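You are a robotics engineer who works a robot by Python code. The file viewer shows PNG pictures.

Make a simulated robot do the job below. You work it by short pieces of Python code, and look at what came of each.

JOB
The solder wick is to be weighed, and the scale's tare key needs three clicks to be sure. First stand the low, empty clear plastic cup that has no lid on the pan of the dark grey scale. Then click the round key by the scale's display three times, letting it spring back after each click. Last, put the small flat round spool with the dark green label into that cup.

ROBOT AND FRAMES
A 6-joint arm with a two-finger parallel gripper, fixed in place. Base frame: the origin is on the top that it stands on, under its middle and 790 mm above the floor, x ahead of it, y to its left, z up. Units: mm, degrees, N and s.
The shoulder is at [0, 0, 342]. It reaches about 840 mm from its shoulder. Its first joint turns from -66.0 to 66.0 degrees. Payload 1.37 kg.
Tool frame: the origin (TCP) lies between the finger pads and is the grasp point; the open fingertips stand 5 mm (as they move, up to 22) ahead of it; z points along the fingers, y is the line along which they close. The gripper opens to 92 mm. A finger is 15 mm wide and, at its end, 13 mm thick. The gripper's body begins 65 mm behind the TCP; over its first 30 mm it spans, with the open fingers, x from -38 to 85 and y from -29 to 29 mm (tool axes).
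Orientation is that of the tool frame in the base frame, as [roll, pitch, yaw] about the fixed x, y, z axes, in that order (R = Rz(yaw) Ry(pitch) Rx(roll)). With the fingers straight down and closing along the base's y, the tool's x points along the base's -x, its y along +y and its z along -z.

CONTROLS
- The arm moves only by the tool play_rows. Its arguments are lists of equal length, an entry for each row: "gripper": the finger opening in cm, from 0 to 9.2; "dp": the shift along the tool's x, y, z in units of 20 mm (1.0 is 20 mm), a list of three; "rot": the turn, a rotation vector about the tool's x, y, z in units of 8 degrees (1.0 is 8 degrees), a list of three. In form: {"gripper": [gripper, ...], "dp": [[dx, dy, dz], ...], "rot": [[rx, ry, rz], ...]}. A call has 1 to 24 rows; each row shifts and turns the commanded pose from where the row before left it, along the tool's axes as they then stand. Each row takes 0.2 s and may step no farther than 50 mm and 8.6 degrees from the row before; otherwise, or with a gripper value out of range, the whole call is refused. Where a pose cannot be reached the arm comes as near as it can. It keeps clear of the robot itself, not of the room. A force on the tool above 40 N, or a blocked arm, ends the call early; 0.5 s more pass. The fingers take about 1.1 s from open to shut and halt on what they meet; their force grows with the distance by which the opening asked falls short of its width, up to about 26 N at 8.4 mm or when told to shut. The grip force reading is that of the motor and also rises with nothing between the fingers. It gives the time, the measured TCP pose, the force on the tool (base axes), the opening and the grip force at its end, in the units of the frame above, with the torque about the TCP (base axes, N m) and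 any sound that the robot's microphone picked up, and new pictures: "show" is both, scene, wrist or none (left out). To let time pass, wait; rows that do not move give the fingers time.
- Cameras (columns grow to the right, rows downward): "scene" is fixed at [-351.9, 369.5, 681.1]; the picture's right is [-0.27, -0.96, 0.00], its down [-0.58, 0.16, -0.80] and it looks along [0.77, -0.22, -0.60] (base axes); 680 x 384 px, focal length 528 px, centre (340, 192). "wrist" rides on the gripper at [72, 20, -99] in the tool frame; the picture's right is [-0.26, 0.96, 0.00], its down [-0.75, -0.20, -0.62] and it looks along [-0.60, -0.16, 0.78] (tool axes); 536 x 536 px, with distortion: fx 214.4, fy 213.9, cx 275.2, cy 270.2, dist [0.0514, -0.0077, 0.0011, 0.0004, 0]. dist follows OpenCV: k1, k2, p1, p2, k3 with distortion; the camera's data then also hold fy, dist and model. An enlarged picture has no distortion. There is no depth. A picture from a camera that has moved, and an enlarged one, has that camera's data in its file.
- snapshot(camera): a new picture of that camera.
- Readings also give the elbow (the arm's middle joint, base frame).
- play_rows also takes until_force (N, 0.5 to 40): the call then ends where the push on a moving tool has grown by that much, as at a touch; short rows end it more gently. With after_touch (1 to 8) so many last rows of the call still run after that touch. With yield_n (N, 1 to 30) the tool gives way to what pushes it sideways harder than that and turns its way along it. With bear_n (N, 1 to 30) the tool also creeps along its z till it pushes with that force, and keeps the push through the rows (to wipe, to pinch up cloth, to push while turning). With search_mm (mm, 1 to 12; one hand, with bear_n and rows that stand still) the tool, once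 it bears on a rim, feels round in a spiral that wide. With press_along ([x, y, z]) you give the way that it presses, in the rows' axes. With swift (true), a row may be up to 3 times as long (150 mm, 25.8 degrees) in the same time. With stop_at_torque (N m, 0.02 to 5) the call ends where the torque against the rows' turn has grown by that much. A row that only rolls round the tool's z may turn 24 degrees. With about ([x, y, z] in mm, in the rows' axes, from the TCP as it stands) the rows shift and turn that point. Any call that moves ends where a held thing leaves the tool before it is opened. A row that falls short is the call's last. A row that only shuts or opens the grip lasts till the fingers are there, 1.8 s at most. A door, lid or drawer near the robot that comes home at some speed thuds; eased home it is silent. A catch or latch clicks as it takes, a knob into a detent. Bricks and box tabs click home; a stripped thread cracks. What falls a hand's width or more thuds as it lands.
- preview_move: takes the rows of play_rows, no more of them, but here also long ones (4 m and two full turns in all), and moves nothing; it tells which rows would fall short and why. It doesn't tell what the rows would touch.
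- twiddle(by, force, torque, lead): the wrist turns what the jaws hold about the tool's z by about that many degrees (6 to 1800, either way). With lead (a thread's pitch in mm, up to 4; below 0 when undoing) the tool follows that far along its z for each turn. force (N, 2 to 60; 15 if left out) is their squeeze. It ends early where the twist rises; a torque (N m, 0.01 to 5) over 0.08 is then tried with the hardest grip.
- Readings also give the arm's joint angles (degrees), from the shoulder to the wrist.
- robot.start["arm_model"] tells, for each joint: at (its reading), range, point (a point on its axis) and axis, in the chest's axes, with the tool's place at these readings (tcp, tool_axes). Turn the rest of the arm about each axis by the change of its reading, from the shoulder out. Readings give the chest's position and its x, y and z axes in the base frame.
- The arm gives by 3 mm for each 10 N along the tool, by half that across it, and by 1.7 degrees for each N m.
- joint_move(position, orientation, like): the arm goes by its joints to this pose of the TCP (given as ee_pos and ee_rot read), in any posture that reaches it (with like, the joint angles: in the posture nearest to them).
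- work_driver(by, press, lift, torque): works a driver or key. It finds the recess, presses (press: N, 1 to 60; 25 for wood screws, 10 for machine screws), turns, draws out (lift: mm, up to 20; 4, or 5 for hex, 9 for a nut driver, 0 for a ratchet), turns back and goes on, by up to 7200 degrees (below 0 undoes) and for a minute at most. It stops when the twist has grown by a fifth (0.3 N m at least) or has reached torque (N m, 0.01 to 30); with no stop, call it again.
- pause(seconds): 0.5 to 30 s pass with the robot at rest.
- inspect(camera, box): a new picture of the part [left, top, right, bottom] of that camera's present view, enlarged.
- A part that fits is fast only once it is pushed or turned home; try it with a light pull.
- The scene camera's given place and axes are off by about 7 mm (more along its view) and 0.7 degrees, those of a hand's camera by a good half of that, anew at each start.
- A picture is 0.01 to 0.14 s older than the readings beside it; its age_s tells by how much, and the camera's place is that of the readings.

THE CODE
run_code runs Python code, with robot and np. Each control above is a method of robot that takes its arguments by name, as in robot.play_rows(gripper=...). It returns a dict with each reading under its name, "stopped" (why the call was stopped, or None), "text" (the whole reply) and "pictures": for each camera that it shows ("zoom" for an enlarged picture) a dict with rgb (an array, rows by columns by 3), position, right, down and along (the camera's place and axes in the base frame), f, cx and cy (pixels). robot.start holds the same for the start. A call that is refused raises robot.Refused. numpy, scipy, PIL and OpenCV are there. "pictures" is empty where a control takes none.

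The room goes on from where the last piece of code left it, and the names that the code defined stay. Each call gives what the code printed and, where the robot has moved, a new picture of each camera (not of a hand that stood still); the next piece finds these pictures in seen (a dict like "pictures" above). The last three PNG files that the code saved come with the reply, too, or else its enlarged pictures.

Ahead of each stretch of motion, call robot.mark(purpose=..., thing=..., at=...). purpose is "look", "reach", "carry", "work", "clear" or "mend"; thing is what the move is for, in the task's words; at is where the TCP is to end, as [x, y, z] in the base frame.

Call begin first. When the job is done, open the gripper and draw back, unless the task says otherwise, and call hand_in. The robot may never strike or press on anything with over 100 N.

Request:
begin()

```text
The code runs in /workdir/runs/start0.
clock: 0.0
ee_pos: [263.3, 330.8, 284.9]
ee_rot: [180.0, 0.0, -179.9]
contact_force: [0.2, 0.2, -0.8]
wrist_torque: [-0.02, 0.03, -0.02]
grip_width: 92.0
grasp_force: 0.1
joint angles: [-51.6, 27.6, 0.0, 104.6, 0.0, 47.8, 51.5]
elbow: [120.0, 150.2, 644.2]
chest position: [0.2, 0.2, 341.9]
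chest axes: [[1.0, -0.0002, 0.0], [0.0002, 1.0, 0.0], [0.0, 0.0, 1.0]]
at 0 s; pictures: scene, wrist
```

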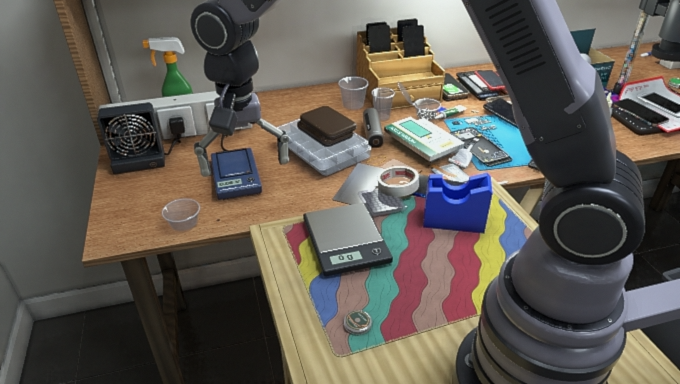

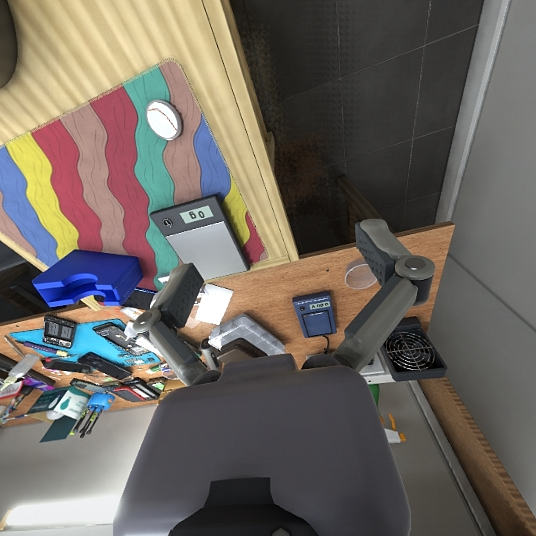

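```python
from PIL import Image
import cv2
print(robot.start.keys())
print(robot.start['arm_model'])
for k,v in robot.start['pictures'].items():
    print(k,{a:b for a,b in v.items() if a!='rgb'})
Z={}
def insp(name,cam,box):
    r=robot.inspect(camera=cam,box=box)
    p=r['pictures']['zoom']; Z[name]=p
    Image.fromarray(p['rgb']).save(name+'.png')
    print(name,p['rgb'].shape,{a:b for a,b in p.items() if a!='rgb'})
    return p
insp('s_cup','scene',[140,180,230,250])
insp('s_scale','scene',[290,190,410,290])
insp('s_spool','scene',[325,295,390,345])
```

```text
dict_keys(['stopped', 'text', 'clock', 'ee_pos', 'ee_rot', 'contact_force', 'wrist_torque', 'grip_width', 'grasp_force', 'joint angles', 'elbow', 'chest position', 'chest axes', 'pictures', 'arm_model'])
{'at': [-51.55, 27.61, 0.0, 104.57, 0.01, 47.82, 51.55], 'range': [[-64.0, 64.0], [-84.0, 118.0], [0.0, 0.0], [2.0, 147.0], [-164.0, 164.0], [-115.0, 115.0], [-172.0, 172.0]], 'point': [[0.0, 0.0, -122.0], [0.0, 0.0, 0.0], [31.0, 39.0, 95.3], [120.1, 151.2, 303.5], [174.3, 219.6, 265.5], [262.6, 330.7, 137.0], [262.6, 330.7, 69.0]], 'axis': [[0.0, 0.0, -1.0], [-0.7832, 0.6218, 0.0], [0.0, 0.0, 0.0], [-0.7832, 0.6218, 0.0], [0.4608, 0.5803, -0.6715], [-0.7831, 0.6219, 0.0001], [-0.0001, 0.0001, -1.0]], 'slides': [False, False, False, False, False, False, False], 'tcp': [262.6, 330.7, -57.0], 'tool_axes': [[-1.0, 0.0001, 0.0001], [0.0001, 1.0, 0.0001], [-0.0001, 0.0001, -1.0]]}
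scene {'position': array([-351.9,  369.5,  681.1]), 'right': array([-0.2726, -0.9621,  0.    ]), 'down': array([-0.5759,  0.1631, -0.8011]), 'along': array([ 0.7708, -0.2183, -0.5985]), 'f': 527.5, 'cx': 340.0, 'cy': 192.0, 'age_s': 0.026}
wrist {'position': array([191.1, 349.6, 383.5]), 'right': array([2.616e-01, 9.652e-01, 9.000e-04]), 'down': array([ 0.7534, -0.2049,  0.6248]), 'along': array([ 0.6032, -0.1628, -0.7808]), 'f': 214.4, 'cx': 275.2, 'cy': 270.2, 'fy': 213.9, 'dist': array([ 0.0514, -0.0077,  0.0011,  0.0004,  0.    ]), 'model': 'radial', 'age_s': 0.028}
s_cup (384, 680, 3) {'position': array([-351.9,  369.5,  681.1]), 'right': array([-0.2726, -0.9621,  0.    ]), 'down': array([-0.5759,  0.1631, -0.8011]), 'along': array([ 0.7708, -0.2183, -0.5985]), 'f': 2893.8, 'cx': 1190.3, 'cy': 65.8, 'age_s': 0.026}
s_scale (384, 680, 3) {'position': array([-351.9,  369.5,  681.1]), 'right': array([-0.2726, -0.9621,  0.    ]), 'down': array([-0.5759,  0.1631, -0.8011]), 'along': array([ 0.7708, -0.2183, -0.5985]), 'f': 2025.7, 'cx': 301.6, 'cy': 7.7, 'age_s': 0.026}
s_spool (384, 680, 3) {'position': array([-351.9,  369.5,  681.1]), 'right': array([-0.2726, -0.9621,  0.    ]), 'down': array([-0.5759,  0.1631, -0.8011]), 'along': array([ 0.7708, -0.2183, -0.5985]), 'f': 4051.3, 'cx': 205.6, 'cy': -791.0, 'age_s': 0.026}
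at 0 s; pictures: s_cup.png, s_scale.png, s_spool.png
```

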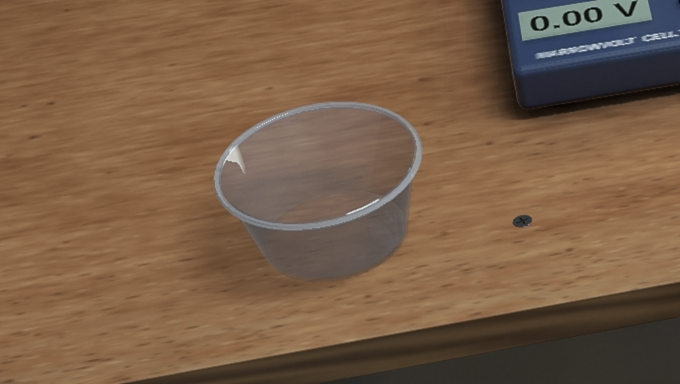

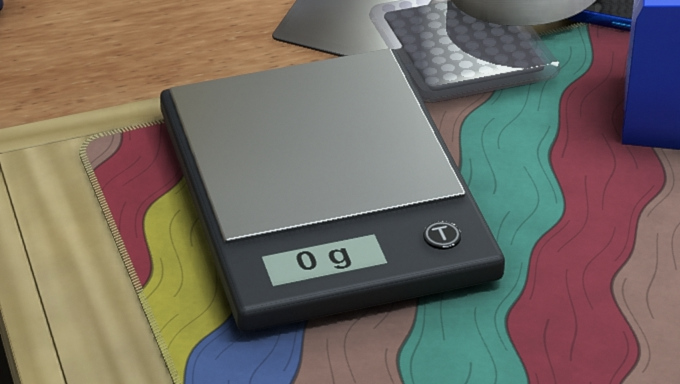

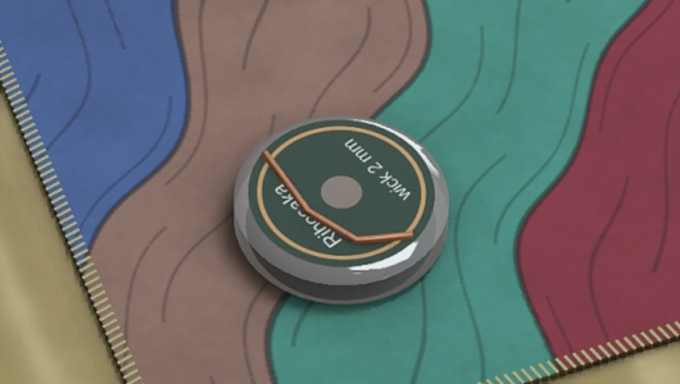

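```python
insp('s_back','scene',[320,60,480,150])
insp('w_cup','wrist',[325,235,405,315])
insp('w_scale','wrist',[140,175,260,295])
```

```text
s_back (384, 680, 3) {'position': array([-351.9,  369.5,  681.1]), 'right': array([-0.2726, -0.9621,  0.    ]), 'down': array([-0.5759,  0.1631, -0.8011]), 'along': array([ 0.7708, -0.2183, -0.5985]), 'f': 2241.9, 'cx': 85.0, 'cy': 561.8, 'age_s': 0.026}
w_cup (536, 536, 3) {'position': array([191.1, 349.6, 383.5]), 'right': array([2.616e-01, 9.652e-01, 9.000e-04]), 'down': array([ 0.7534, -0.2049,  0.6248]), 'along': array([ 0.6032, -0.1628, -0.7808]), 'f': 1440.3, 'cx': -326.7, 'cy': 235.8, 'age_s': 0.028}
w_scale (536, 536, 3) {'position': array([191.1, 349.6, 383.5]), 'right': array([2.616e-01, 9.652e-01, 9.000e-04]), 'down': array([ 0.7534, -0.2049,  0.6248]), 'along': array([ 0.6032, -0.1628, -0.7808]), 'f': 962.3, 'cx': 599.8, 'cy': 424.6, 'age_s': 0.028}
at 0 s; pictures: s_back.png, w_cup.png, w_scale.png
```

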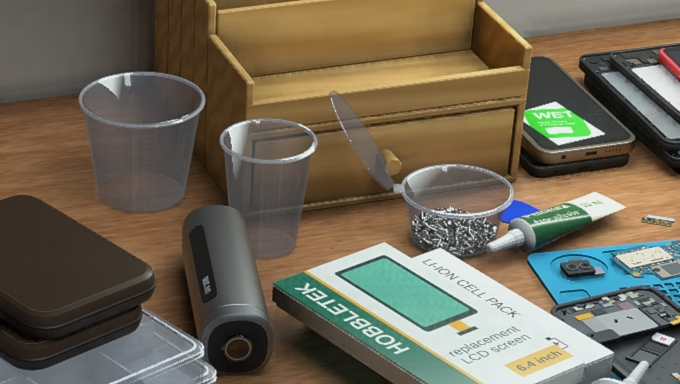

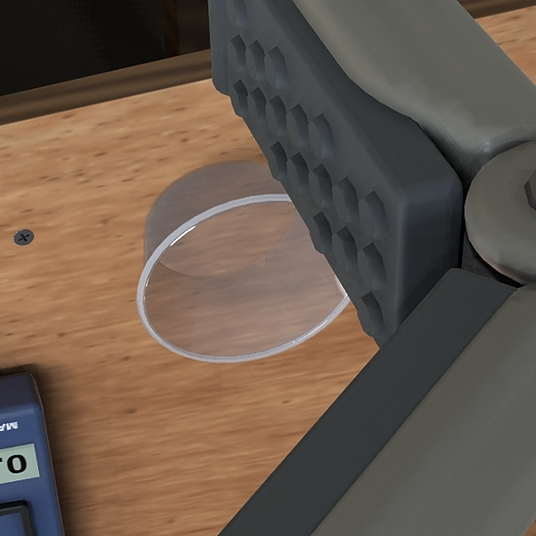

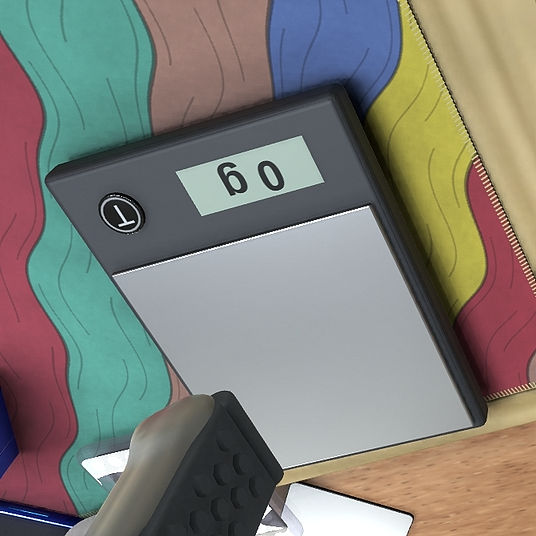

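```python
insp('w_spool','wrist',[130,85,200,155])
insp('s_mid','scene',[60,90,420,300])
insp('w_mid','wrist',[230,160,470,400])
```

```text
w_spool (536, 536, 3) {'position': array([191.1, 349.6, 383.5]), 'right': array([2.616e-01, 9.652e-01, 9.000e-04]), 'down': array([ 0.7534, -0.2049,  0.6248]), 'along': array([ 0.6032, -0.1628, -0.7808]), 'f': 1686.0, 'cx': 1107.9, 'cy': 1415.2, 'age_s': 0.028}
s_mid (384, 680, 3) {'position': array([-351.9,  369.5,  681.1]), 'right': array([-0.2726, -0.9621,  0.    ]), 'down': array([-0.5759,  0.1631, -0.8011]), 'along': array([ 0.7708, -0.2183, -0.5985]), 'f': 964.6, 'cx': 522.9, 'cy': 186.5, 'age_s': 0.026}
w_mid (536, 536, 3) {'position': array([191.1, 349.6, 383.5]), 'right': array([2.616e-01, 9.652e-01, 9.000e-04]), 'down': array([ 0.7534, -0.2049,  0.6248]), 'along': array([ 0.6032, -0.1628, -0.7808]), 'f': 486.1, 'cx': 106.0, 'cy': 247.1, 'age_s': 0.028}
at 0 s; pictures: w_spool.png, s_mid.png, w_mid.png
```

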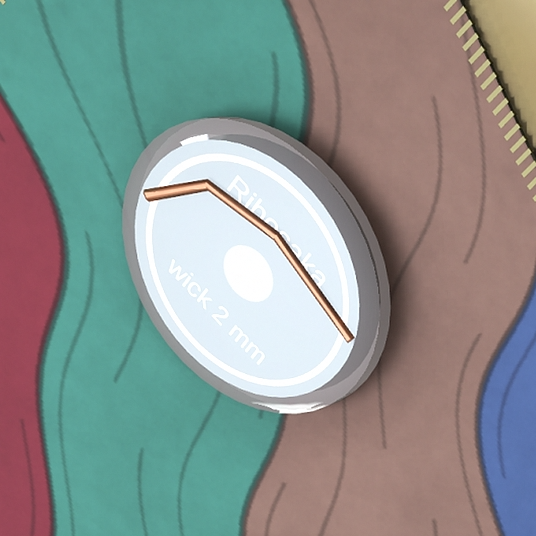

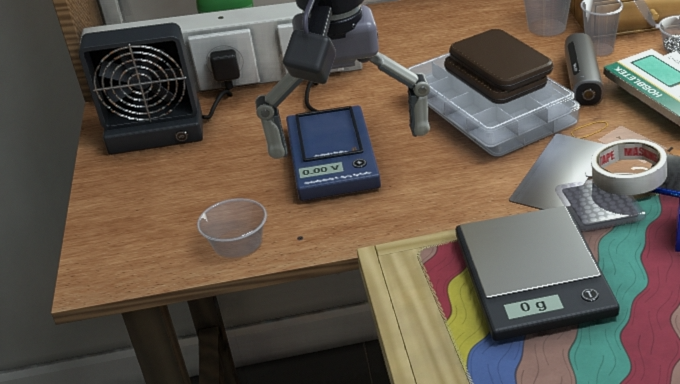

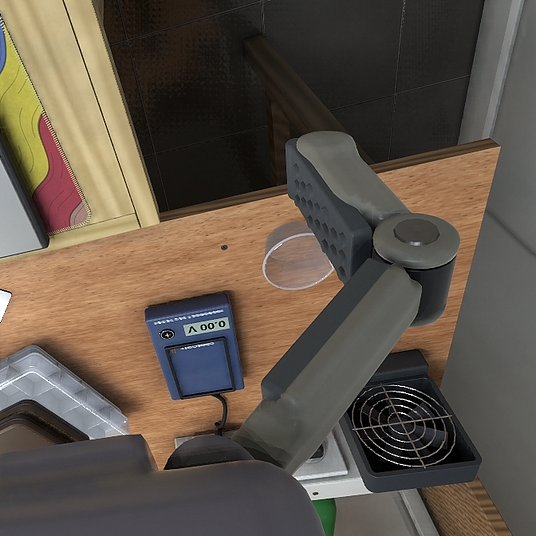

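```python
def ray(p,uv):
    u,v=uv
    if 'dist' in p and p.get('dist') is not None:
        K=np.array([[p['f'],0,p['cx']],[0,p.get('fy',p['f']),p['cy']],[0,0,1]])
        x,y=cv2.undistortPoints(np.array([[[u,v]]],float),K,np.array(p['dist']))[0,0]
    else:
        x=(u-p['cx'])/p['f']; y=(v-p['cy'])/p['f']
    d=x*np.array(p['right'])+y*np.array(p['down'])+np.array(p['along'])
    return np.array(p['position'],float),d/np.linalg.norm(d)
def tri(*obs):
    A=np.zeros((3,3));b=np.zeros(3);R=[]
    for p,uv in obs:
        if isinstance(p,str):p=Z[p]
        o,d=ray(p,uv);M=np.eye(3)-np.outer(d,d);A+=M;b+=M@o;R.append((o,M))
    X=np.linalg.solve(A,b)
    return X.round(1),[round(float(np.linalg.norm(M@(X-o))),1) for o,M in R]
def onz(p,uv,z):
    if isinstance(p,str):p=Z[p]
    o,d=ray(p,uv);return o+d*(z-o[2])/d[2]
def proj(p,X):
    if isinstance(p,str):p=Z[p]
    X=np.atleast_2d(X)-np.array(p['position'])
    c=np.stack([X@p['right'],X@p['down'],X@p['along']],1)
    if p.get('dist') is not None:
        K=np.array([[p['f'],0,p['cx']],[0,p.get('fy',p['f']),p['cy']],[0,0,1]])
        return cv2.projectPoints(c,np.zeros(3),np.zeros(3),K,np.array(p['dist']))[0][:,0]
    return np.stack([p['cx']+p['f']*c[:,0]/c[:,2],p['cy']+p['f']*c[:,1]/c[:,2]],1)
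print('key',tri(('s_scale',(441.5,233)),('w_scale',(122,214))))
print('pan NL',tri(('s_scale',(225,240)),('w_scale',(371,205))))
print('pan NR',tri(('s_scale',(464,194)),('w_scale',(112,274))))
print('pan FL',tri(('s_scale',(171,90)),('w_scale',(474,427))))
print('disp',tri(('s_scale',(262,256)),('w_scale',(324,182))),tri(('s_scale',(387,263)),('w_scale',(176,171))))
print('spool',tri(('s_spool',(341,192)),('w_spool',(248,273))))
print('screw',tri(('s_cup',(522,221)),('w_cup',(24,237))))
print('table corner',tri(('s_mid',(53,313)),('w_mid',(500,146))))
from scipy.optimize import least_squares
def fitcirc(obs,x0):
    def res(q):
        r=[]
        for p,pts in obs:
            for uv in pts:
                X=onz(p,uv,q[2]); r.append(np.hypot(*(X[:2]-q[:2]))-q[3])
        return r
    s=least_squares(res,x0); return s.x.round(1),np.round(s.fun,1)
rim_s=[(216,179),(235,141),(280,114),(340,104),(390,115),(419,150),(400,187),(350,217),(290,227),(240,215)]
rim_w=[(140,300),(155,255),(200,216),(270,198),(345,300),(300,340),(225,359),(165,344)]
print(fitcirc([('s_cup',rim_s),('w_cup',rim_w)],[400,400,0,30]))
```

```text
key (array([314.4, 110.9,  15.6]), [0.6, 0.6])
pan NL (array([338.4, 211.8,  14.7]), [0.2, 0.2])
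pan NR (array([338.3,  90.9,  15.3]), [0.9, 0.9])
pan FL (array([469. , 208.8,   4.1]), [0.1, 0.1])
disp (array([324.3, 197.2,  13.6]), [0.4, 0.4]) (array([304.1, 141.4,  13.5]), [0.6, 0.6])
spool (array([178.2, 188.9,   6. ]), [1.0, 1.0])
screw (array([553.8, 386.3, -41.5]), [2.6, 2.6])
table corner (array([486. , 645.7, -27.7]), [2.9, 2.9])
(array([567.7, 457.4,  -8.3,  37.5]), array([-2.8, -2.4, -1.3, -0.4,  0.7,  3. ,  2.4,  1.6,  0.3, -1.4, -3. ,
       -2.5, -0.8,  0.7,  3.9,  3.2,  0.2, -1.7]))
at 0 s; pictures: none, as the robot has not moved
```

```python
def grab(cam,box):
    return robot.inspect(camera=cam,box=box)['pictures']['zoom']
def ortho(p,x0,x1,y0,y1,z,s=0.5):
    if isinstance(p,str):p=Z[p]
    xs=np.arange(x1,x0,-s); ys=np.arange(y1,y0,-s)
    YY,XX=np.meshgrid(ys,xs)
    P=np.stack([XX.ravel(),YY.ravel(),np.full(XX.size,z)],1)
    uv=proj(p,P).reshape(XX.shape+(2,)).astype(np.float32)
    return cv2.remap(p['rgb'],uv[...,0]-0.5,uv[...,1]-0.5,cv2.INTER_CUBIC)
Z['s_mat']=grab('scene',[230,190,530,365]); Z['w_mat']=grab('wrist',[20,40,310,330])
Z['s_ben']=grab('scene',[70,130,300,270]); Z['w_ben']=grab('wrist',[270,200,470,400])
a=ortho('s_mat',100,520,-60,330,2,0.7); b=ortho('w_mat',100,520,-60,330,2,0.7)
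Image.fromarray(np.hstack([a,b])).save('o1.png')
a=ortho('s_ben',470,800,250,680,-35,0.7); b=ortho('w_ben',470,800,250,680,-35,0.7)
Image.fromarray(np.hstack([a,b])).save('o2.png')
insp('s_grip','scene',[180,70,310,190])
```

```text
s_grip (384, 680, 3) {'position': array([-351.9,  369.5,  681.1]), 'right': array([-0.2726, -0.9621,  0.    ]), 'down': array([-0.5759,  0.1631, -0.8011]), 'along': array([ 0.7708, -0.2183, -0.5985]), 'f': 1688.1, 'cx': 644.0, 'cy': 390.4, 'age_s': 0.026}
at 0 s; pictures: o1.png, o2.png, s_grip.png
```

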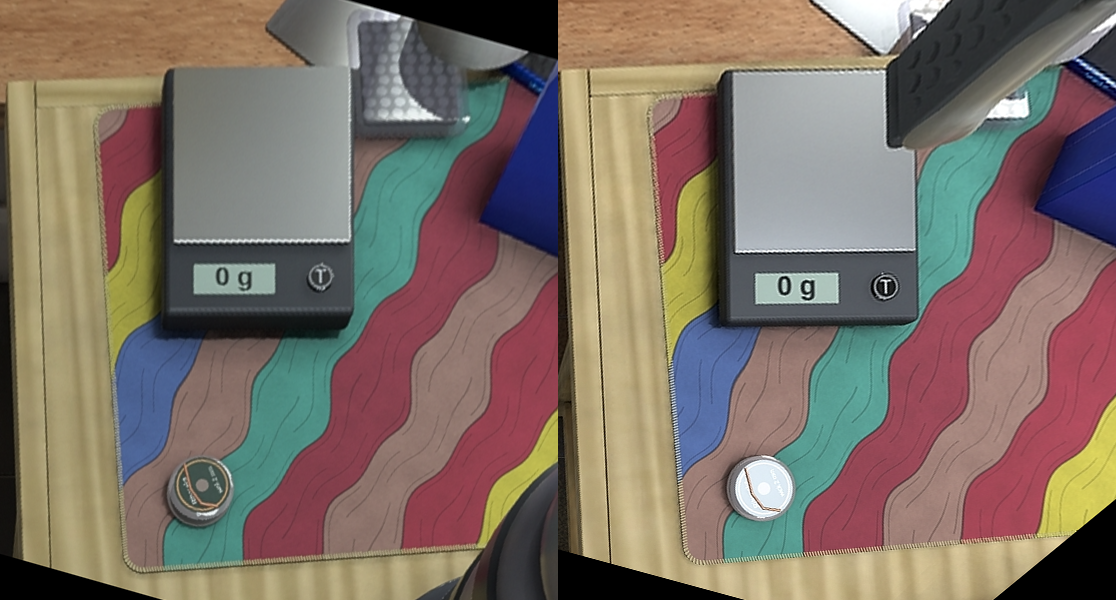

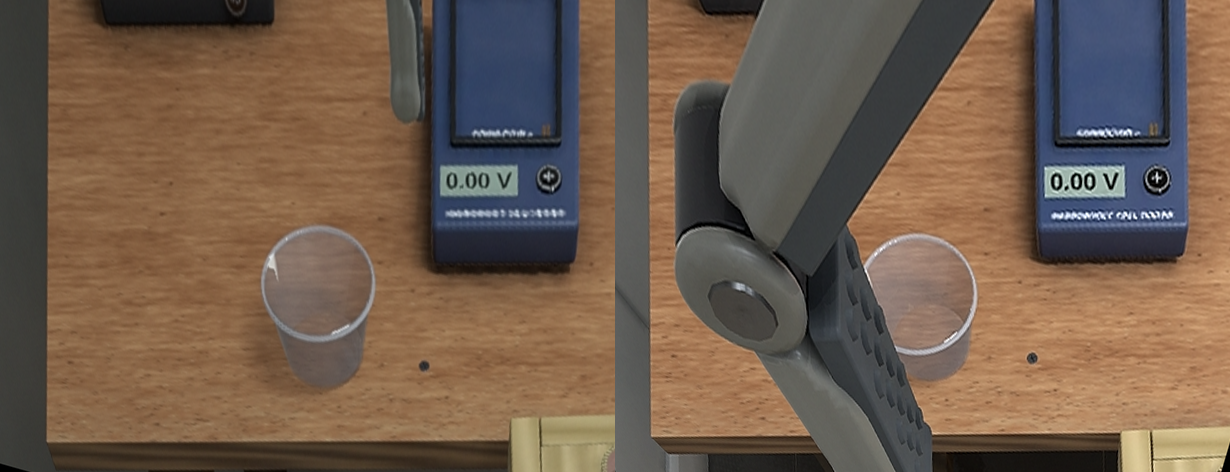

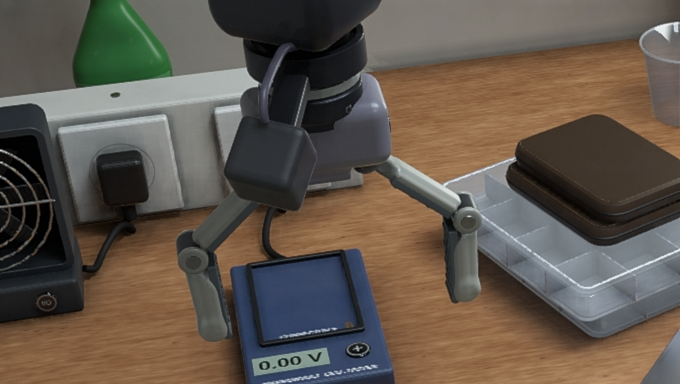

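```python
from scipy.spatial.transform import Rotation as Rot
def match(pa,pb,pts,z,h=16,m=14,s=0.5):
    out=[]
    for x,y in pts:
        A=ortho(pa,x-h,x+h,y-h,y+h,z,s); B=ortho(pb,x-h-m,x+h+m,y-h-m,y+h+m,z,s)
        def f(I):
            I=cv2.GaussianBlur(I.astype(np.float32),(0,0),1.2); return I-cv2.GaussianBlur(I,(0,0),6)
        r=cv2.matchTemplate(f(B),f(A),cv2.TM_CCOEFF_NORMED)
        _,mx,_,(j,i)=cv2.minMaxLoc(r)
        dx=m-i*s; dy=m-j*s
        out.append((x,y,dx,dy,mx))
    return np.array(out)
pts=[(x,y) for x in range(140,460,30) for y in range(-30,260,30)]
pts=[(x,y) for x,y in pts if not(265<x and 65<y<235) and np.hypot(x-178,y-189)>48 and not (x>330 and y<30) and not(x>390 and y<100) and not (x<210 and y<0)]
M=match('s_mat','w_mat',pts,2)
M=M[M[:,4]>0.75]
print(M.round(2))
```

```text
[[140.   240.     5.    -1.5    0.84]
 [170.     0.     8.    -1.     0.95]
 [170.    30.     7.5   -1.     0.91]
 [170.    60.     7.    -1.     0.91]
 [170.    90.     6.5   -1.     0.96]
 [170.   120.     7.    -1.     0.8 ]
 [170.   240.     5.5   -1.     0.86]
 [200.     0.     8.    -0.5    0.91]
 [200.    30.     7.     0.     0.93]
 [200.    60.     7.    -0.5    0.94]
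 [200.   120.     7.5   -1.     0.96]
 [200.   240.     5.5   -0.5    0.89]
 [230.     0.     7.5    0.5    0.97]
 [230.    30.     7.     0.     0.94]
 [230.    60.     6.5    0.5    0.92]
 [230.    90.     6.5    0.     0.96]
 [230.   120.     6.5    0.     0.76]
 [230.   150.     5.5    0.     0.96]
 [230.   180.     6.     0.     0.95]
 [230.   210.     6.     0.     0.96]
 [230.   240.     5.5    0.     0.85]
 [260.     0.     8.5    0.5    0.92]
 [260.    30.     8.     0.5    0.95]
 [260.    60.     7.     0.5    0.8 ]
 [260.    90.     8.     0.     0.96]
 [260.   120.     6.5    0.5    0.77]
 [260.   150.     7.5    0.     0.96]
 [260.   180.     6.     0.5    0.87]
 [260.   210.     6.     0.5    0.94]
 [260.   240.     6.     0.5    0.9 ]
 [290.   -30.     8.5    1.     0.95]
 [290.     0.     8.     1.     0.87]
 [290.    30.     7.5    1.     0.96]
 [290.    60.     9.     0.     0.89]
 [290.   240.     6.5    0.5    0.87]
 [320.   -30.     8.5    1.5    0.87]
 [320.     0.     8.5    1.     0.95]
 [320.    30.     8.     1.5    0.93]
 [320.    60.     9.     0.     0.86]
 [320.   240.     7.     1.     0.76]
 [350.    30.     9.     1.5    0.95]
 [350.   240.     6.5    1.5    0.83]
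 [380.    30.     8.5    2.     0.96]
 [380.    60.     8.5    2.     0.84]
 [380.   240.     7.5    1.5    0.87]]
at 0 s; pictures: none, as the robot has not moved
```

```python
def corr_s(p,q):
    if isinstance(p,str):p=Z[p]
    R=Rot.from_rotvec(np.radians(q[3:6])).as_matrix(); p=dict(p)
    p['position']=np.array(p['position'])+q[:3]
    for k in('right','down','along'):p[k]=R@np.array(p[k])
    return p
def corr_w(p,q):
    # correction in the camera's own axes
    if isinstance(p,str):p=Z[p]
    C=np.stack([p['right'],p['down'],p['along']],1); p=dict(p)
    p['position']=np.array(p['position'])+C@q[:3]
    C2=C@Rot.from_rotvec(np.radians(q[3:6])).as_matrix()
    p['right'],p['down'],p['along']=C2.T
    return p
matobs=[(proj('s_mat',[x,y,2])[0],proj('w_mat',[x+dx,y+dy,2])[0]) for x,y,dx,dy,_ in M]
panobs=[((225,240),(371,205)),((464,194),(112,274))]
bench=[('s_cup',(522,221),'w_cup',(24,237))]
def o2(p,px,py): return proj(p,[800-py*.7,680-px*.7,-35])[0]
bench.append(('s_ben',o2('s_ben',47,442),'w_ben',o2('w_ben',651-615,437)))
free=[('s_scale',(441.5,233),'w_scale',(122,214)),('s_spool',(341,192),'w_spool',(248,273)),
      ('s_ben',o2('s_ben',548,178),'w_ben',o2('w_ben',1157-615,179))]
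def resid(q,verbose=False):
    qs,qw=q[:6],q[6:12]; zm,zp,zb=q[12:15]; cx,cy,cz,cr=q[15:19]
    r=list(qs[:3]/4.5)+list(qs[3:]/0.45)+list(qw[:3]/2.5)+list(qw[3:]/0.25)+[(zm-2)/1.0]
    S=lambda n:corr_s(n,qs); W=lambda n:corr_w(n,qw)
    s,w=S('s_mat'),W('w_mat')
    for a,b in matobs: r+=list((onz(s,a,zm)-onz(w,b,zm))[:2]/0.8)
    for a,b in panobs: r+=list((onz(S('s_scale'),a,zp)-onz(W('w_scale'),b,zp))[:2]/0.7)
    for sn,a,wn,b in bench: r+=list((onz(S(sn),a,zb)-onz(W(wn),b,zb))[:2]/0.7)
    for sn,a,wn,b in free:
        o1,d1=ray(S(sn),a);o2_,d2=ray(W(wn),b);n=np.cross(d1,d2);r.append((o2_-o1)@n/np.linalg.norm(n)/0.5)
    for p,pts in((S('s_cup'),rim_s),(W('w_cup'),rim_w)):
        for uv in pts: r.append((np.hypot(*(onz(p,uv,cz)[:2]-[cx,cy]))-cr)/0.7)
    for uv,X in(((216,340),(257,383,280)),((463,301),(257,278.5,280))):
        r+=list((proj(S('s_grip'),X)[0]-uv)/5)
    return np.array(r)
q0=np.r_[np.zeros(12),2,20,-35,565,455,-5,37]
sol=least_squares(resid,q0,loss='soft_l1'); q=sol.x
cov=np.linalg.inv(sol.jac.T@sol.jac)
print(q.round(2)); print(np.sqrt(np.diag(cov)).round(2)); print(sol.fun[-40:].round(1))
qs,qw=q[:6],q[6:12]
S=lambda n:corr_s(n,qs); W=lambda n:corr_w(n,qw)
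print('key',tri((S('s_scale'),(441.5,233)),(W('w_scale'),(122,214))))
print('spool',tri((S('s_spool'),(341,192)),(W('w_spool'),(248,273))))
for uv in[(225,240),(464,194),(392,49),(171,90)]:print(onz(S('s_scale'),uv,q[13]).round(1))
```

```text
[ 3.8000e-01 -4.9400e+00  1.4900e+00  7.0000e-02 -2.9000e-01  3.5000e-01
  9.3000e-01  3.2000e-01  3.6000e-01 -3.8000e-01 -2.9000e-01  9.0000e-02
  2.1300e+00  2.5300e+01 -3.0420e+01  5.5948e+02  4.5510e+02  5.6900e+00
  3.7120e+01]
[3.07 3.49 2.89 0.15 0.16 0.28 1.41 1.73 1.73 0.19 0.21 0.22 0.98 1.23
 2.16 3.44 2.35 2.41 0.27]
[-0.2 -0.2 -0.1 -0.5 -0.2 -0.7  0.3  0.  -0.4  0.1 -0.2  0.1 -0.4 -0.6
 -0.6  1.3 -0.4  0.  -0.2  0.7  1.1 -0.  -1.1  0.2 -0.4  0.   0.3 -0.1
 -0.   0.2  0.6 -0.5 -0.9  0.1 -0.3  0.3  0.1 -0.4 -0.1 -0.1]
key (array([313.9, 113.5,  25. ]), [0.3, 0.3])
spool (array([180.6, 189.6,  12.4]), [0.1, 0.1])
[336.9 213.3  25.3]
[337.2  94.   25.3]
[456.4  92.9  25.3]
[454.2 213.4  25.3]
at 0 s; pictures: none, as the robot has not moved
```

```python
np.set_printoptions(suppress=True,precision=2,linewidth=150)
last=robot.start
def Rof(e): return Rot.from_euler('xyz',e,degrees=True)
def cur(): return np.array(last['ee_pos'],float),Rof(last['ee_rot'])
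def Rtool(head,tilt):
    # fingers lean outward by tilt toward heading; camera on the robot's side
    return Rot.from_euler('z',head,degrees=True)*Rot.from_euler('y',180-tilt,degrees=True)
def rows_from(poses,grips,start=None):
    p,R=start or cur(); dp=[];rot=[]
    for P,Q in poses:
        dp.append((R.inv().apply(P-p)/20).tolist()); rot.append((np.degrees((R.inv()*Q).as_rotvec())/8).tolist()); p,R=P,Q
    if np.isscalar(grips):grips=[grips]*len(dp)
    return dict(gripper=[float(g) for g in grips],dp=dp,rot=rot)
def ease(n,a=0.3):
    t=np.linspace(0,1,401); v=np.minimum(1,np.minimum(t,1-t)/a); v=np.sin(v*np.pi/2)
    s=np.cumsum(v); s=(s-s[0])/(s[-1]-s[0]); return np.interp(np.arange(1,n+1)/n,t,s)
def bez(C,s):
    C=[np.array(c,float) for c in C]
    while len(C)>1:C=[(1-s)*a+s*b for a,b in zip(C[:-1],C[1:])]
    return C[0]
def bezarc(C,ss):
    t=np.linspace(0,1,300);P=np.array([bez(C,x) for x in t]);L=np.r_[0,np.cumsum(np.linalg.norm(np.diff(P,axis=0),axis=1))]
    return [bez(C,np.interp(s*L[-1],L,t)) for s in ss]
def slerp(A,B,s): return A*Rot.from_rotvec((A.inv()*B).as_rotvec()*s)
def stats(rw): print('rows',len(rw['dp']),'max step',max(np.linalg.norm(d)*20 for d in rw['dp']).round(1),'max turn',max(np.linalg.norm(d)*8 for d in rw['rot']).round(1))
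def play(rw,**k):
    global last
    last=robot.play_rows(**rw,**k); print(last['text']); return last
print(Rtool(0,0).as_matrix().round(2))
cup=np.array([559.5,455.1,5.7]); az=np.degrees(np.arctan2(cup[1],cup[0])); TILT=40
Rg=Rtool(az,TILT); zt=Rg.apply([0,0,1])
G=cup+zt*4; PRE=G-zt*70
p0,R0=cur(); n=12; ss=ease(n)
P=bezarc([p0,p0+[110,25,-30],PRE-zt*70,PRE],ss)
poses=[(p,slerp(R0,Rg,min(1,s*1.05))) for p,s in zip(P,ss)]
rw=rows_from(poses,9.2); stats(rw); print(PRE,G)
full=rows_from(poses+[(PRE+zt*35,Rg),(G,Rg),(G+zt*6,Rg)],9.2)
print(robot.preview_move(**full))
```

```text
[[-1.  0.  0.]
 [ 0.  1.  0.]
 [-0.  0. -1.]]
rows 12 max step 39.2 max turn 6.2
[526.59 428.33  56.26] [561.49 456.72   2.64]
{'stopped': None, 'text': "would fall short: row 10, 13, 14 (row 10: the arm can't take that pose from this posture; short by 18.0 mm and 3.0 degrees; another posture of the arm reaches the last pose)", 'would fall short': "row 10, 13, 14 (row 10: the arm can't take that pose from this posture; short by 18.0 mm and 3.0 degrees; another posture of the arm reaches the last pose)", 'pictures': {}}
at 0 s; pictures: scene, wrist
```

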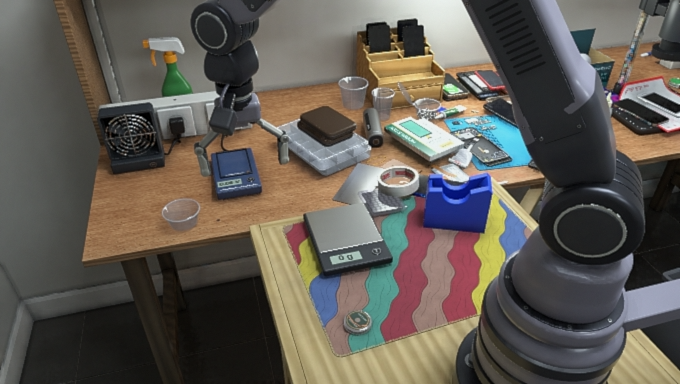

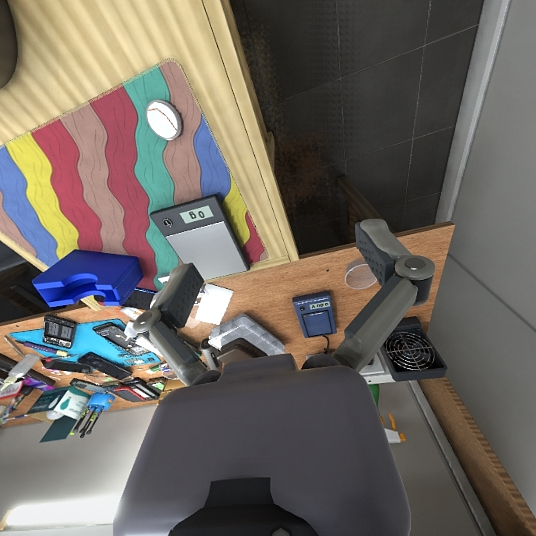

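```python
am=robot.start['arm_model']; chest=np.array([0.2,0.2,341.9])
def fk(j,pts=False):
    Rr=np.eye(3);t=np.zeros(3);O=[]
    for a,a0,pt,ax in zip(j,am['at'],am['point'],am['axis']):
        ax=np.array(ax);pt=np.array(pt);O.append(Rr@pt+t+chest)
        if not ax.any():continue
        Q=Rot.from_rotvec(ax/np.linalg.norm(ax)*np.radians(a-a0)).as_matrix()
        t=t+Rr@(pt-Q@pt);Rr=Rr@Q
    p=Rr@np.array(am['tcp'])+t+chest; R=Rot.from_matrix(Rr@np.array(am['tool_axes']).T)
    return (p,R,O) if pts else (p,R)
def ik(p,R,j0):
    idx=[0,1,3,4,5,6];j0=np.array(j0,float)
    def f(x):
        j=j0.copy();j[idx]=x;a,B=fk(j)
        return np.r_[a-p,np.degrees((B.inv()*R).as_rotvec())*3,(x-j0[idx])*1e-3]
    s=least_squares(f,j0[idx]);j=j0.copy();j[idx]=s.x;return j,np.linalg.norm(s.fun[:6])
def trace(poses,j=None):
    j=np.array(last['joint angles'],float) if j is None else j
    for p,R in poses:
        j,e=ik(p,R,j);print(np.round(p,0),j.round(1),round(e,1))
    return j
j=trace(poses+[(PRE+zt*35,Rg),(G,Rg),(G+zt*6,Rg)])
for T in(34,36,38,40,42):
    R_=Rtool(az,T);z_=R_.apply([0,0,1])
    print(T,[ik(cup+z_*d,R_,[-39,80,0,50,0,10,0])[0].round(1) for d in(-70,4)])
```

```text
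[271. 333. 282.] [-51.   28.3   0.  103.8  -0.7  47.   50.5] 0.0
[293. 338. 274.] [-49.9  30.4   0.  102.1  -2.6  44.2  48.1] 0.0
[323. 346. 259.] [-48.3  33.7   0.   99.9  -5.2  39.4  44.9] 0.0
[355. 355. 238.] [-46.8  37.8   0.   97.7  -8.2  33.3  41.7] 0.0
[385. 365. 214.] [-45.4  42.2   0.   95.3 -11.4  26.9  39.1] 0.0
[413. 375. 189.] [-44.   46.9   0.   92.6 -15.2  20.3  37.3] 0.0
[440. 385. 163.] [-42.8  52.1   0.   89.4 -20.1  14.   36.9] 0.0
[465. 395. 135.] [-41.5  57.6   0.   85.3 -28.3   8.   39.8] 0.0
[490. 406. 106.] [-40.4  63.5   0.   80.1 -53.    3.   59.3] 0.0
[510. 417.  80.] [ -39.5   69.2    0.    74.4 -159.4    2.1  161.2] 0.0
[522. 425.  63.] [ -39.1   73.4    0.    68.9 -180.1    2.3  180.1] 0.0
[527. 428.  56.] [ -39.1   74.9    0.    66.4 -180.7    1.3  180.7] 0.0
[544. 443.  29.] [ -39.1   82.2    0.    53.9 -179.8   -3.9  179.8] 0.0
[561. 457.   3.] [ -39.1   92.     0.    35.6 -179.9  -12.4  179.9] 0.0
[564. 459.  -2.] [ -39.1   94.4    0.    30.9 -179.9  -14.8  179.9] 0.0
34 [array([-39.1,  75.2,   0. ,  60.4,  -0. ,  10.5,   0. ]), array([-39.1,  96.5,   0. ,  22. ,  -0. ,  27.5,   0. ])]
36 [array([-39.1,  74.7,   0. ,  63. ,  -0. ,   6.3,   0. ]), array([-39.1,  94.3,   0. ,  28.1,  -0. ,  21.6,   0. ])]
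38 [array([-39.1,  74.4,   0. ,  65.5,  -0.1,   2.2,   0.1]), array([-39.1,  92.9,   0. ,  32.3,  -0. ,  16.7,   0. ])]
40 [array([-39.1,  74.2,   0. ,  67.6,   0.1,  -1.8,  -0.1]), array([-39.1,  92. ,   0. ,  35.7,  -0. ,  12.4,   0. ])]
42 [array([-39.1,  74.1,   0. ,  69.6,   0. ,  -5.7,  -0. ]), array([-39.1,  91.3,   0. ,  38.4,  -0. ,   8.3,   0. ])]
at 0 s; pictures: none, as the robot has not moved
```

```python
TILT=37
Rg=Rtool(az,TILT); zt=Rg.apply([0,0,1]); G=cup+zt*4
Rp=Rtool(az,35); PRE=G-Rtool(az,30).apply([0,0,1])*70
j0=np.array(last['joint angles'],float); j1,e=ik(PRE,Rp,[-39,75,0,60,0,10,0]); print(PRE,j1,e)
def jpath(j0,j1,n,pend=None,Rend=None,a=0.3):
    p0,R0=cur(); a0,B0=fk(j0); out=[]
    for s in ease(n,a):
        p,R=fk(j0+(j1-j0)*s)
        out.append((p+(p0-a0)*(1-s),R))
    return out
poses=jpath(j0,j1,12); rw=rows_from(poses,9.2); stats(rw); trace(poses)
def cyl(r,a,z): return np.array([r*np.cos(np.radians(a)),r*np.sin(np.radians(a)),z])
print(robot.preview_move(**rows_from(poses+[((PRE+G)/2,Rg),(G,Rg),(G+zt*5,Rg)],9.2))['text'])
rG=np.hypot(*G[:2])
car=[(cyl(*c),Rtool(c[1],TILT)) for c in bezarc([(rG,az,3),(rG-10,az,130),(430,21,170),(426,21,75)],ease(10))]
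print(robot.preview_move(**rows_from(poses+[((PRE+G)/2,Rg),(G,Rg)]+car,9.2))['text'])
```

```text
[534.22 434.53  63.13] [-39.13  76.13   0.    58.53  -0.01  10.35   0.01] 1.2635853422171535e-06
rows 12 max step 42.6 max turn 5.7
[270. 336. 281.] [-51.2  28.8   0.  103.4   0.   47.   50.2] 0.0
[290. 350. 269.] [-50.4  31.9   0.  100.4   0.   44.5  46.8] 0.0
[318. 369. 251.] [-49.2  36.5   0.   96.1   0.   41.   42. ] 0.0
[350. 388. 229.] [-47.9  41.6   0.   91.2   0.   37.   36.6] 0.0
[381. 404. 206.] [-46.6  46.8   0.   86.3   0.   33.   31.1] 0.0
[412. 416. 182.] [-45.3  52.    0.   81.4   0.   29.1  25.6] 0.0
[441. 426. 158.] [-44.   57.1   0.   76.5   0.   25.1  20.1] 0.0
[469. 432. 132.] [-42.7  62.3   0.   71.6   0.   21.1  14.7] 0.0
[495. 436. 107.] [-41.4  67.4   0.   66.8   0.   17.1   9.2] 0.0
[516. 436.  84.] [-40.2  72.    0.   62.5   0.   13.6   4.4] 0.0
[530. 435.  69.] [-39.4  75.1   0.   59.5  -0.   11.2   1.2] 0.0
[534. 435.  63.] [-39.1  76.1   0.   58.5  -0.   10.3   0. ] 0.0
every row is in reach
every row is in reach
at 0 s; pictures: scene, wrist
```

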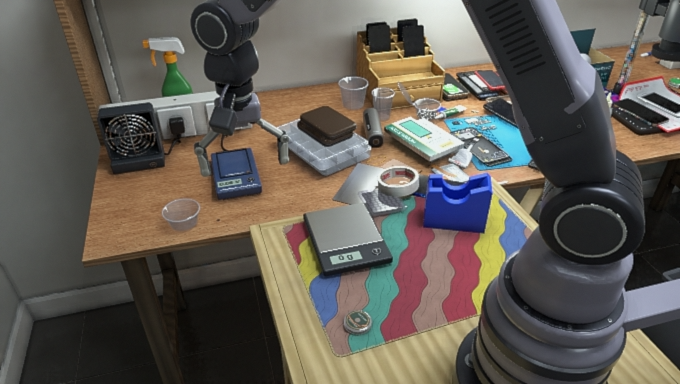

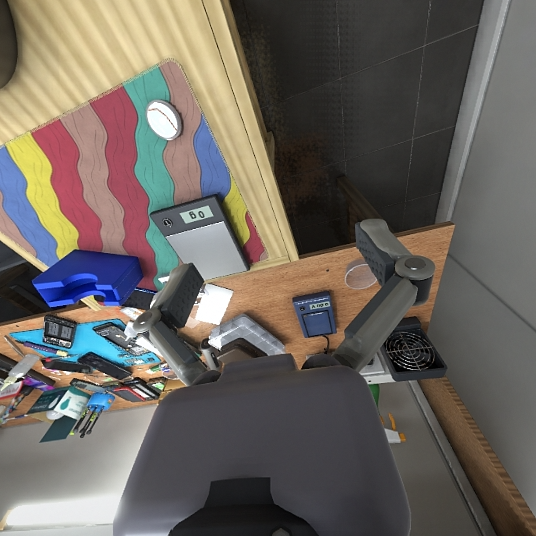

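```python
robot.mark(purpose='reach',thing='low, empty clear plastic cup',at=G.round(1).tolist())
r=play(rw)
pw=robot.snapshot(camera='wrist')['pictures']['wrist']; Z['w1']=pw
uv=proj(W('w1'),cup-[0,0,15])[0]; print(uv)
insp('w1_cup','wrist',[int(uv[0]-80),int(uv[1]-80),int(uv[0]+80),int(uv[1]+80)])
insp('s1_cup','scene',[120,150,260,245])
```

```text
clock: 2.9
ee_pos: [534.1, 433.5, 63.8]
ee_rot: [179.9, 35.1, -141.0]
contact_force: [0.4, 0.6, -0.2]
wrist_torque: [-0.03, 0.01, 0.03]
grip_width: 92.0
grasp_force: 0.1
joint angles: [-39.0, 76.1, 0.0, 58.6, 0.5, 10.2, -0.5]
elbow: [276.3, 223.8, 399.7]
joints allow a turn about the tool's z of: [170.0, -170.0]
chest position: [0.2, 0.2, 341.9]
chest axes: [[1.0, 0.0, 0.0], [0.0, 1.0, 0.0], [0.0, 0.0, 1.0]]
[270.98 188.83]
w1_cup (536, 536, 3) {'position': array([433.3, 376.2, 103.1]), 'right': array([-0.44,  0.88,  0.15]), 'down': array([0.33, 0.  , 0.94]), 'along': array([ 0.83,  0.47, -0.29]), 'f': 723.3, 'cx': 285.3, 'cy': 539.6, 'age_s': 0.041}
s1_cup (384, 680, 3) {'position': array([-351.9,  369.5,  681.1]), 'right': array([-0.27, -0.96,  0.  ]), 'down': array([-0.58,  0.16, -0.8 ]), 'along': array([ 0.77, -0.22, -0.6 ]), 'f': 2132.3, 'cx': 946.3, 'cy': 169.8, 'age_s': 0.039}
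at 3 s; pictures: scene, wrist, w1_cup.png, s1_cup.png
```

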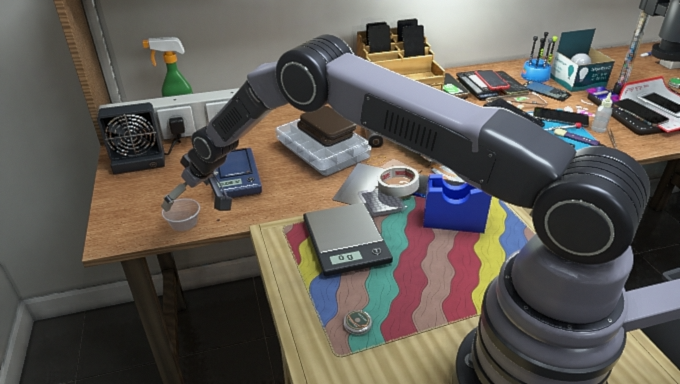

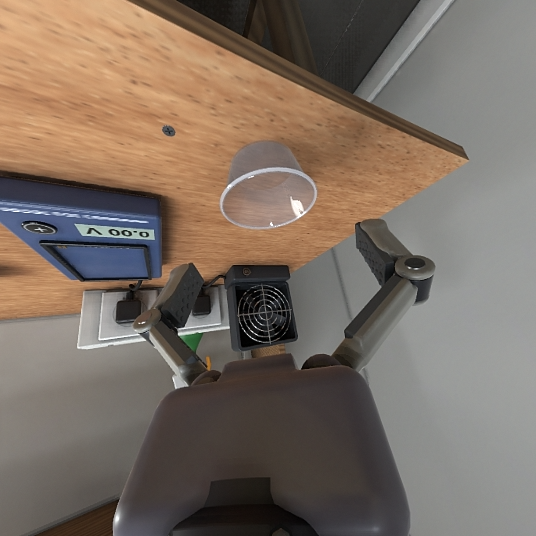

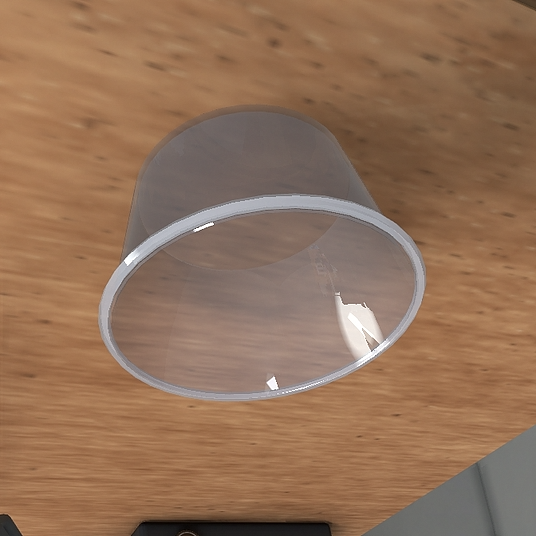

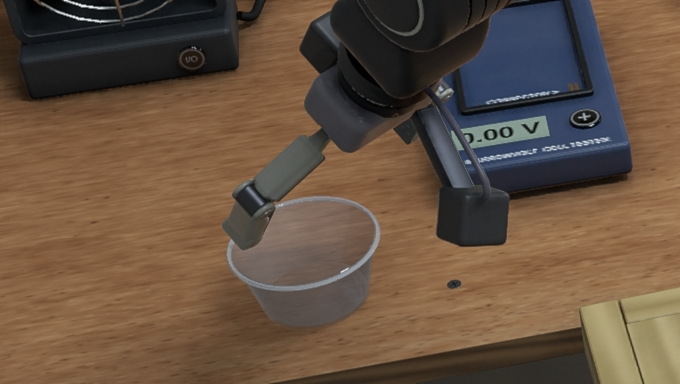

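```python
insp('w1_screw','wrist',[148,111,188,151])
insp('w1_fing','wrist',[120,200,450,400])
rim_w1=[(104,316),(128,265),(200,219),(290,202),(370,215),(419,275),(395,335),(320,385),(235,397),(150,381)]
print(fitcirc([(S('s_cup'),rim_s),(W('w_cup'),rim_w),(W('w1_cup'),rim_w1)],[560,455,5,37]))
print(fitcirc([(W('w_cup'),rim_w),(W('w1_cup'),rim_w1)],[560,455,5,37]))
im=Z['w1_cup']['rgb'].copy()
th=np.linspace(0,2*np.pi,40)
def circ(c,r): return np.stack([c[0]+r*np.cos(th),c[1]+r*np.sin(th),np.full_like(th,c[2])],1)
for c,rr in((cup,37.1),([cup[0],cup[1],-30.4],28)):
    for u in proj(W('w1_cup'),circ(c,rr)):cv2.circle(im,(int(u[0]),int(u[1])),2,(255,0,0),-1)
Image.fromarray(im).save('ov.png')
```

```text
w1_screw (536, 536, 3) {'position': array([433.3, 376.2, 103.1]), 'right': array([-0.44,  0.88,  0.15]), 'down': array([0.33, 0.  , 0.94]), 'along': array([ 0.83,  0.47, -0.29]), 'f': 2940.5, 'cx': 1698.3, 'cy': 2130.1, 'age_s': 0.041}
w1_fing (536, 536, 3) {'position': array([433.3, 376.2, 103.1]), 'right': array([-0.44,  0.88,  0.15]), 'down': array([0.33, 0.  , 0.94]), 'along': array([ 0.83,  0.47, -0.29]), 'f': 357.9, 'cx': 253.0, 'cy': 219.8, 'age_s': 0.041}
(array([563.9, 455.1,   2.3,  37.5]), array([ 0.2,  0.7,  0.8, -0.3, -1.3, -0.5, -0.9, -0.4,  0. ,  0.1, -1. , -0.1,  1.1,  0.9, -0.4, -0.6, -1.6, -1.3,  1.6,  1.1,  0.6,  0.1, -0.1,
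       -1.4, -1.3,  1.5,  0.7,  1.8]))
(array([562.8, 454.1,   3.3,  37.3]), array([-1.6, -0.6,  0.7,  1. ,  0.5,  0. , -1.5, -1.6,  1.2,  0.8,  0.4, -0. , -0.1, -1.3, -1.3,  1.4,  0.5,  1.4]))
at 3 s; pictures: w1_screw.png, w1_fing.png, ov.png
```

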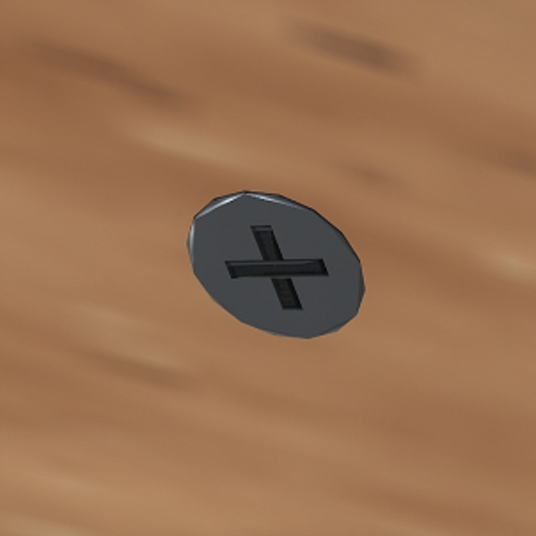

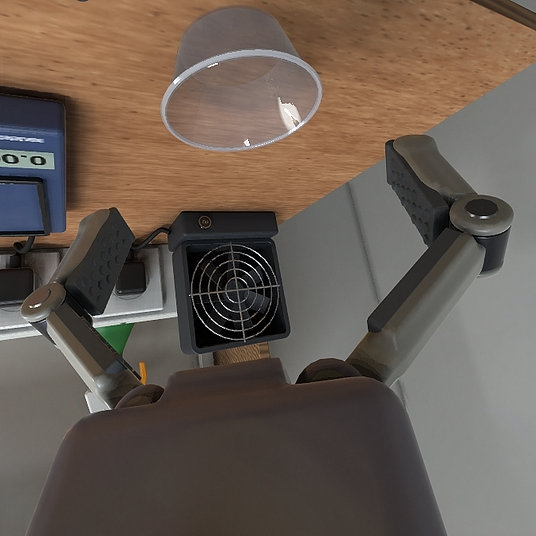

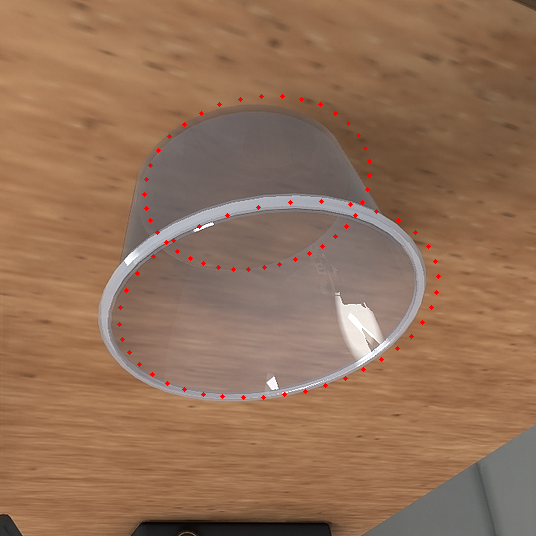

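```python
insp('w1_fl','wrist',[150,250,220,320])
insp('w1_fr','wrist',[340,205,430,295])
p1,R1=cur()
for n in('w1_fl','w1_fr'):
    im=Z[n]['rgb'].copy()
    for y in(-46,46):
        for x in(-7.5,7.5):
            for z in(5,0,-20):
                u=proj(W(n),p1+R1.apply([x,y,z]))[0]; cv2.circle(im,(int(u[0]),int(u[1])),3,(255,0,0),-1)
                u=proj(Z[n],p1+R1.apply([x,y,z]))[0]; cv2.circle(im,(int(u[0]),int(u[1])),3,(0,255,0),-1)
    Image.fromarray(im).save(n+'.png')
```

```text
w1_fl (536, 536, 3) {'position': array([433.3, 376.2, 103.1]), 'right': array([-0.44,  0.88,  0.15]), 'down': array([0.33, 0.  , 0.94]), 'along': array([ 0.83,  0.47, -0.29]), 'f': 1648.5, 'cx': 953.0, 'cy': 154.9, 'age_s': 0.041}
w1_fr (536, 536, 3) {'position': array([433.3, 376.2, 103.1]), 'right': array([-0.44,  0.88,  0.15]), 'down': array([0.33, 0.  , 0.94]), 'along': array([ 0.83,  0.47, -0.29]), 'f': 1284.2, 'cx': -376.8, 'cy': 388.2, 'age_s': 0.041}
at 3 s; pictures: w1_fl.png, w1_fr.png
```

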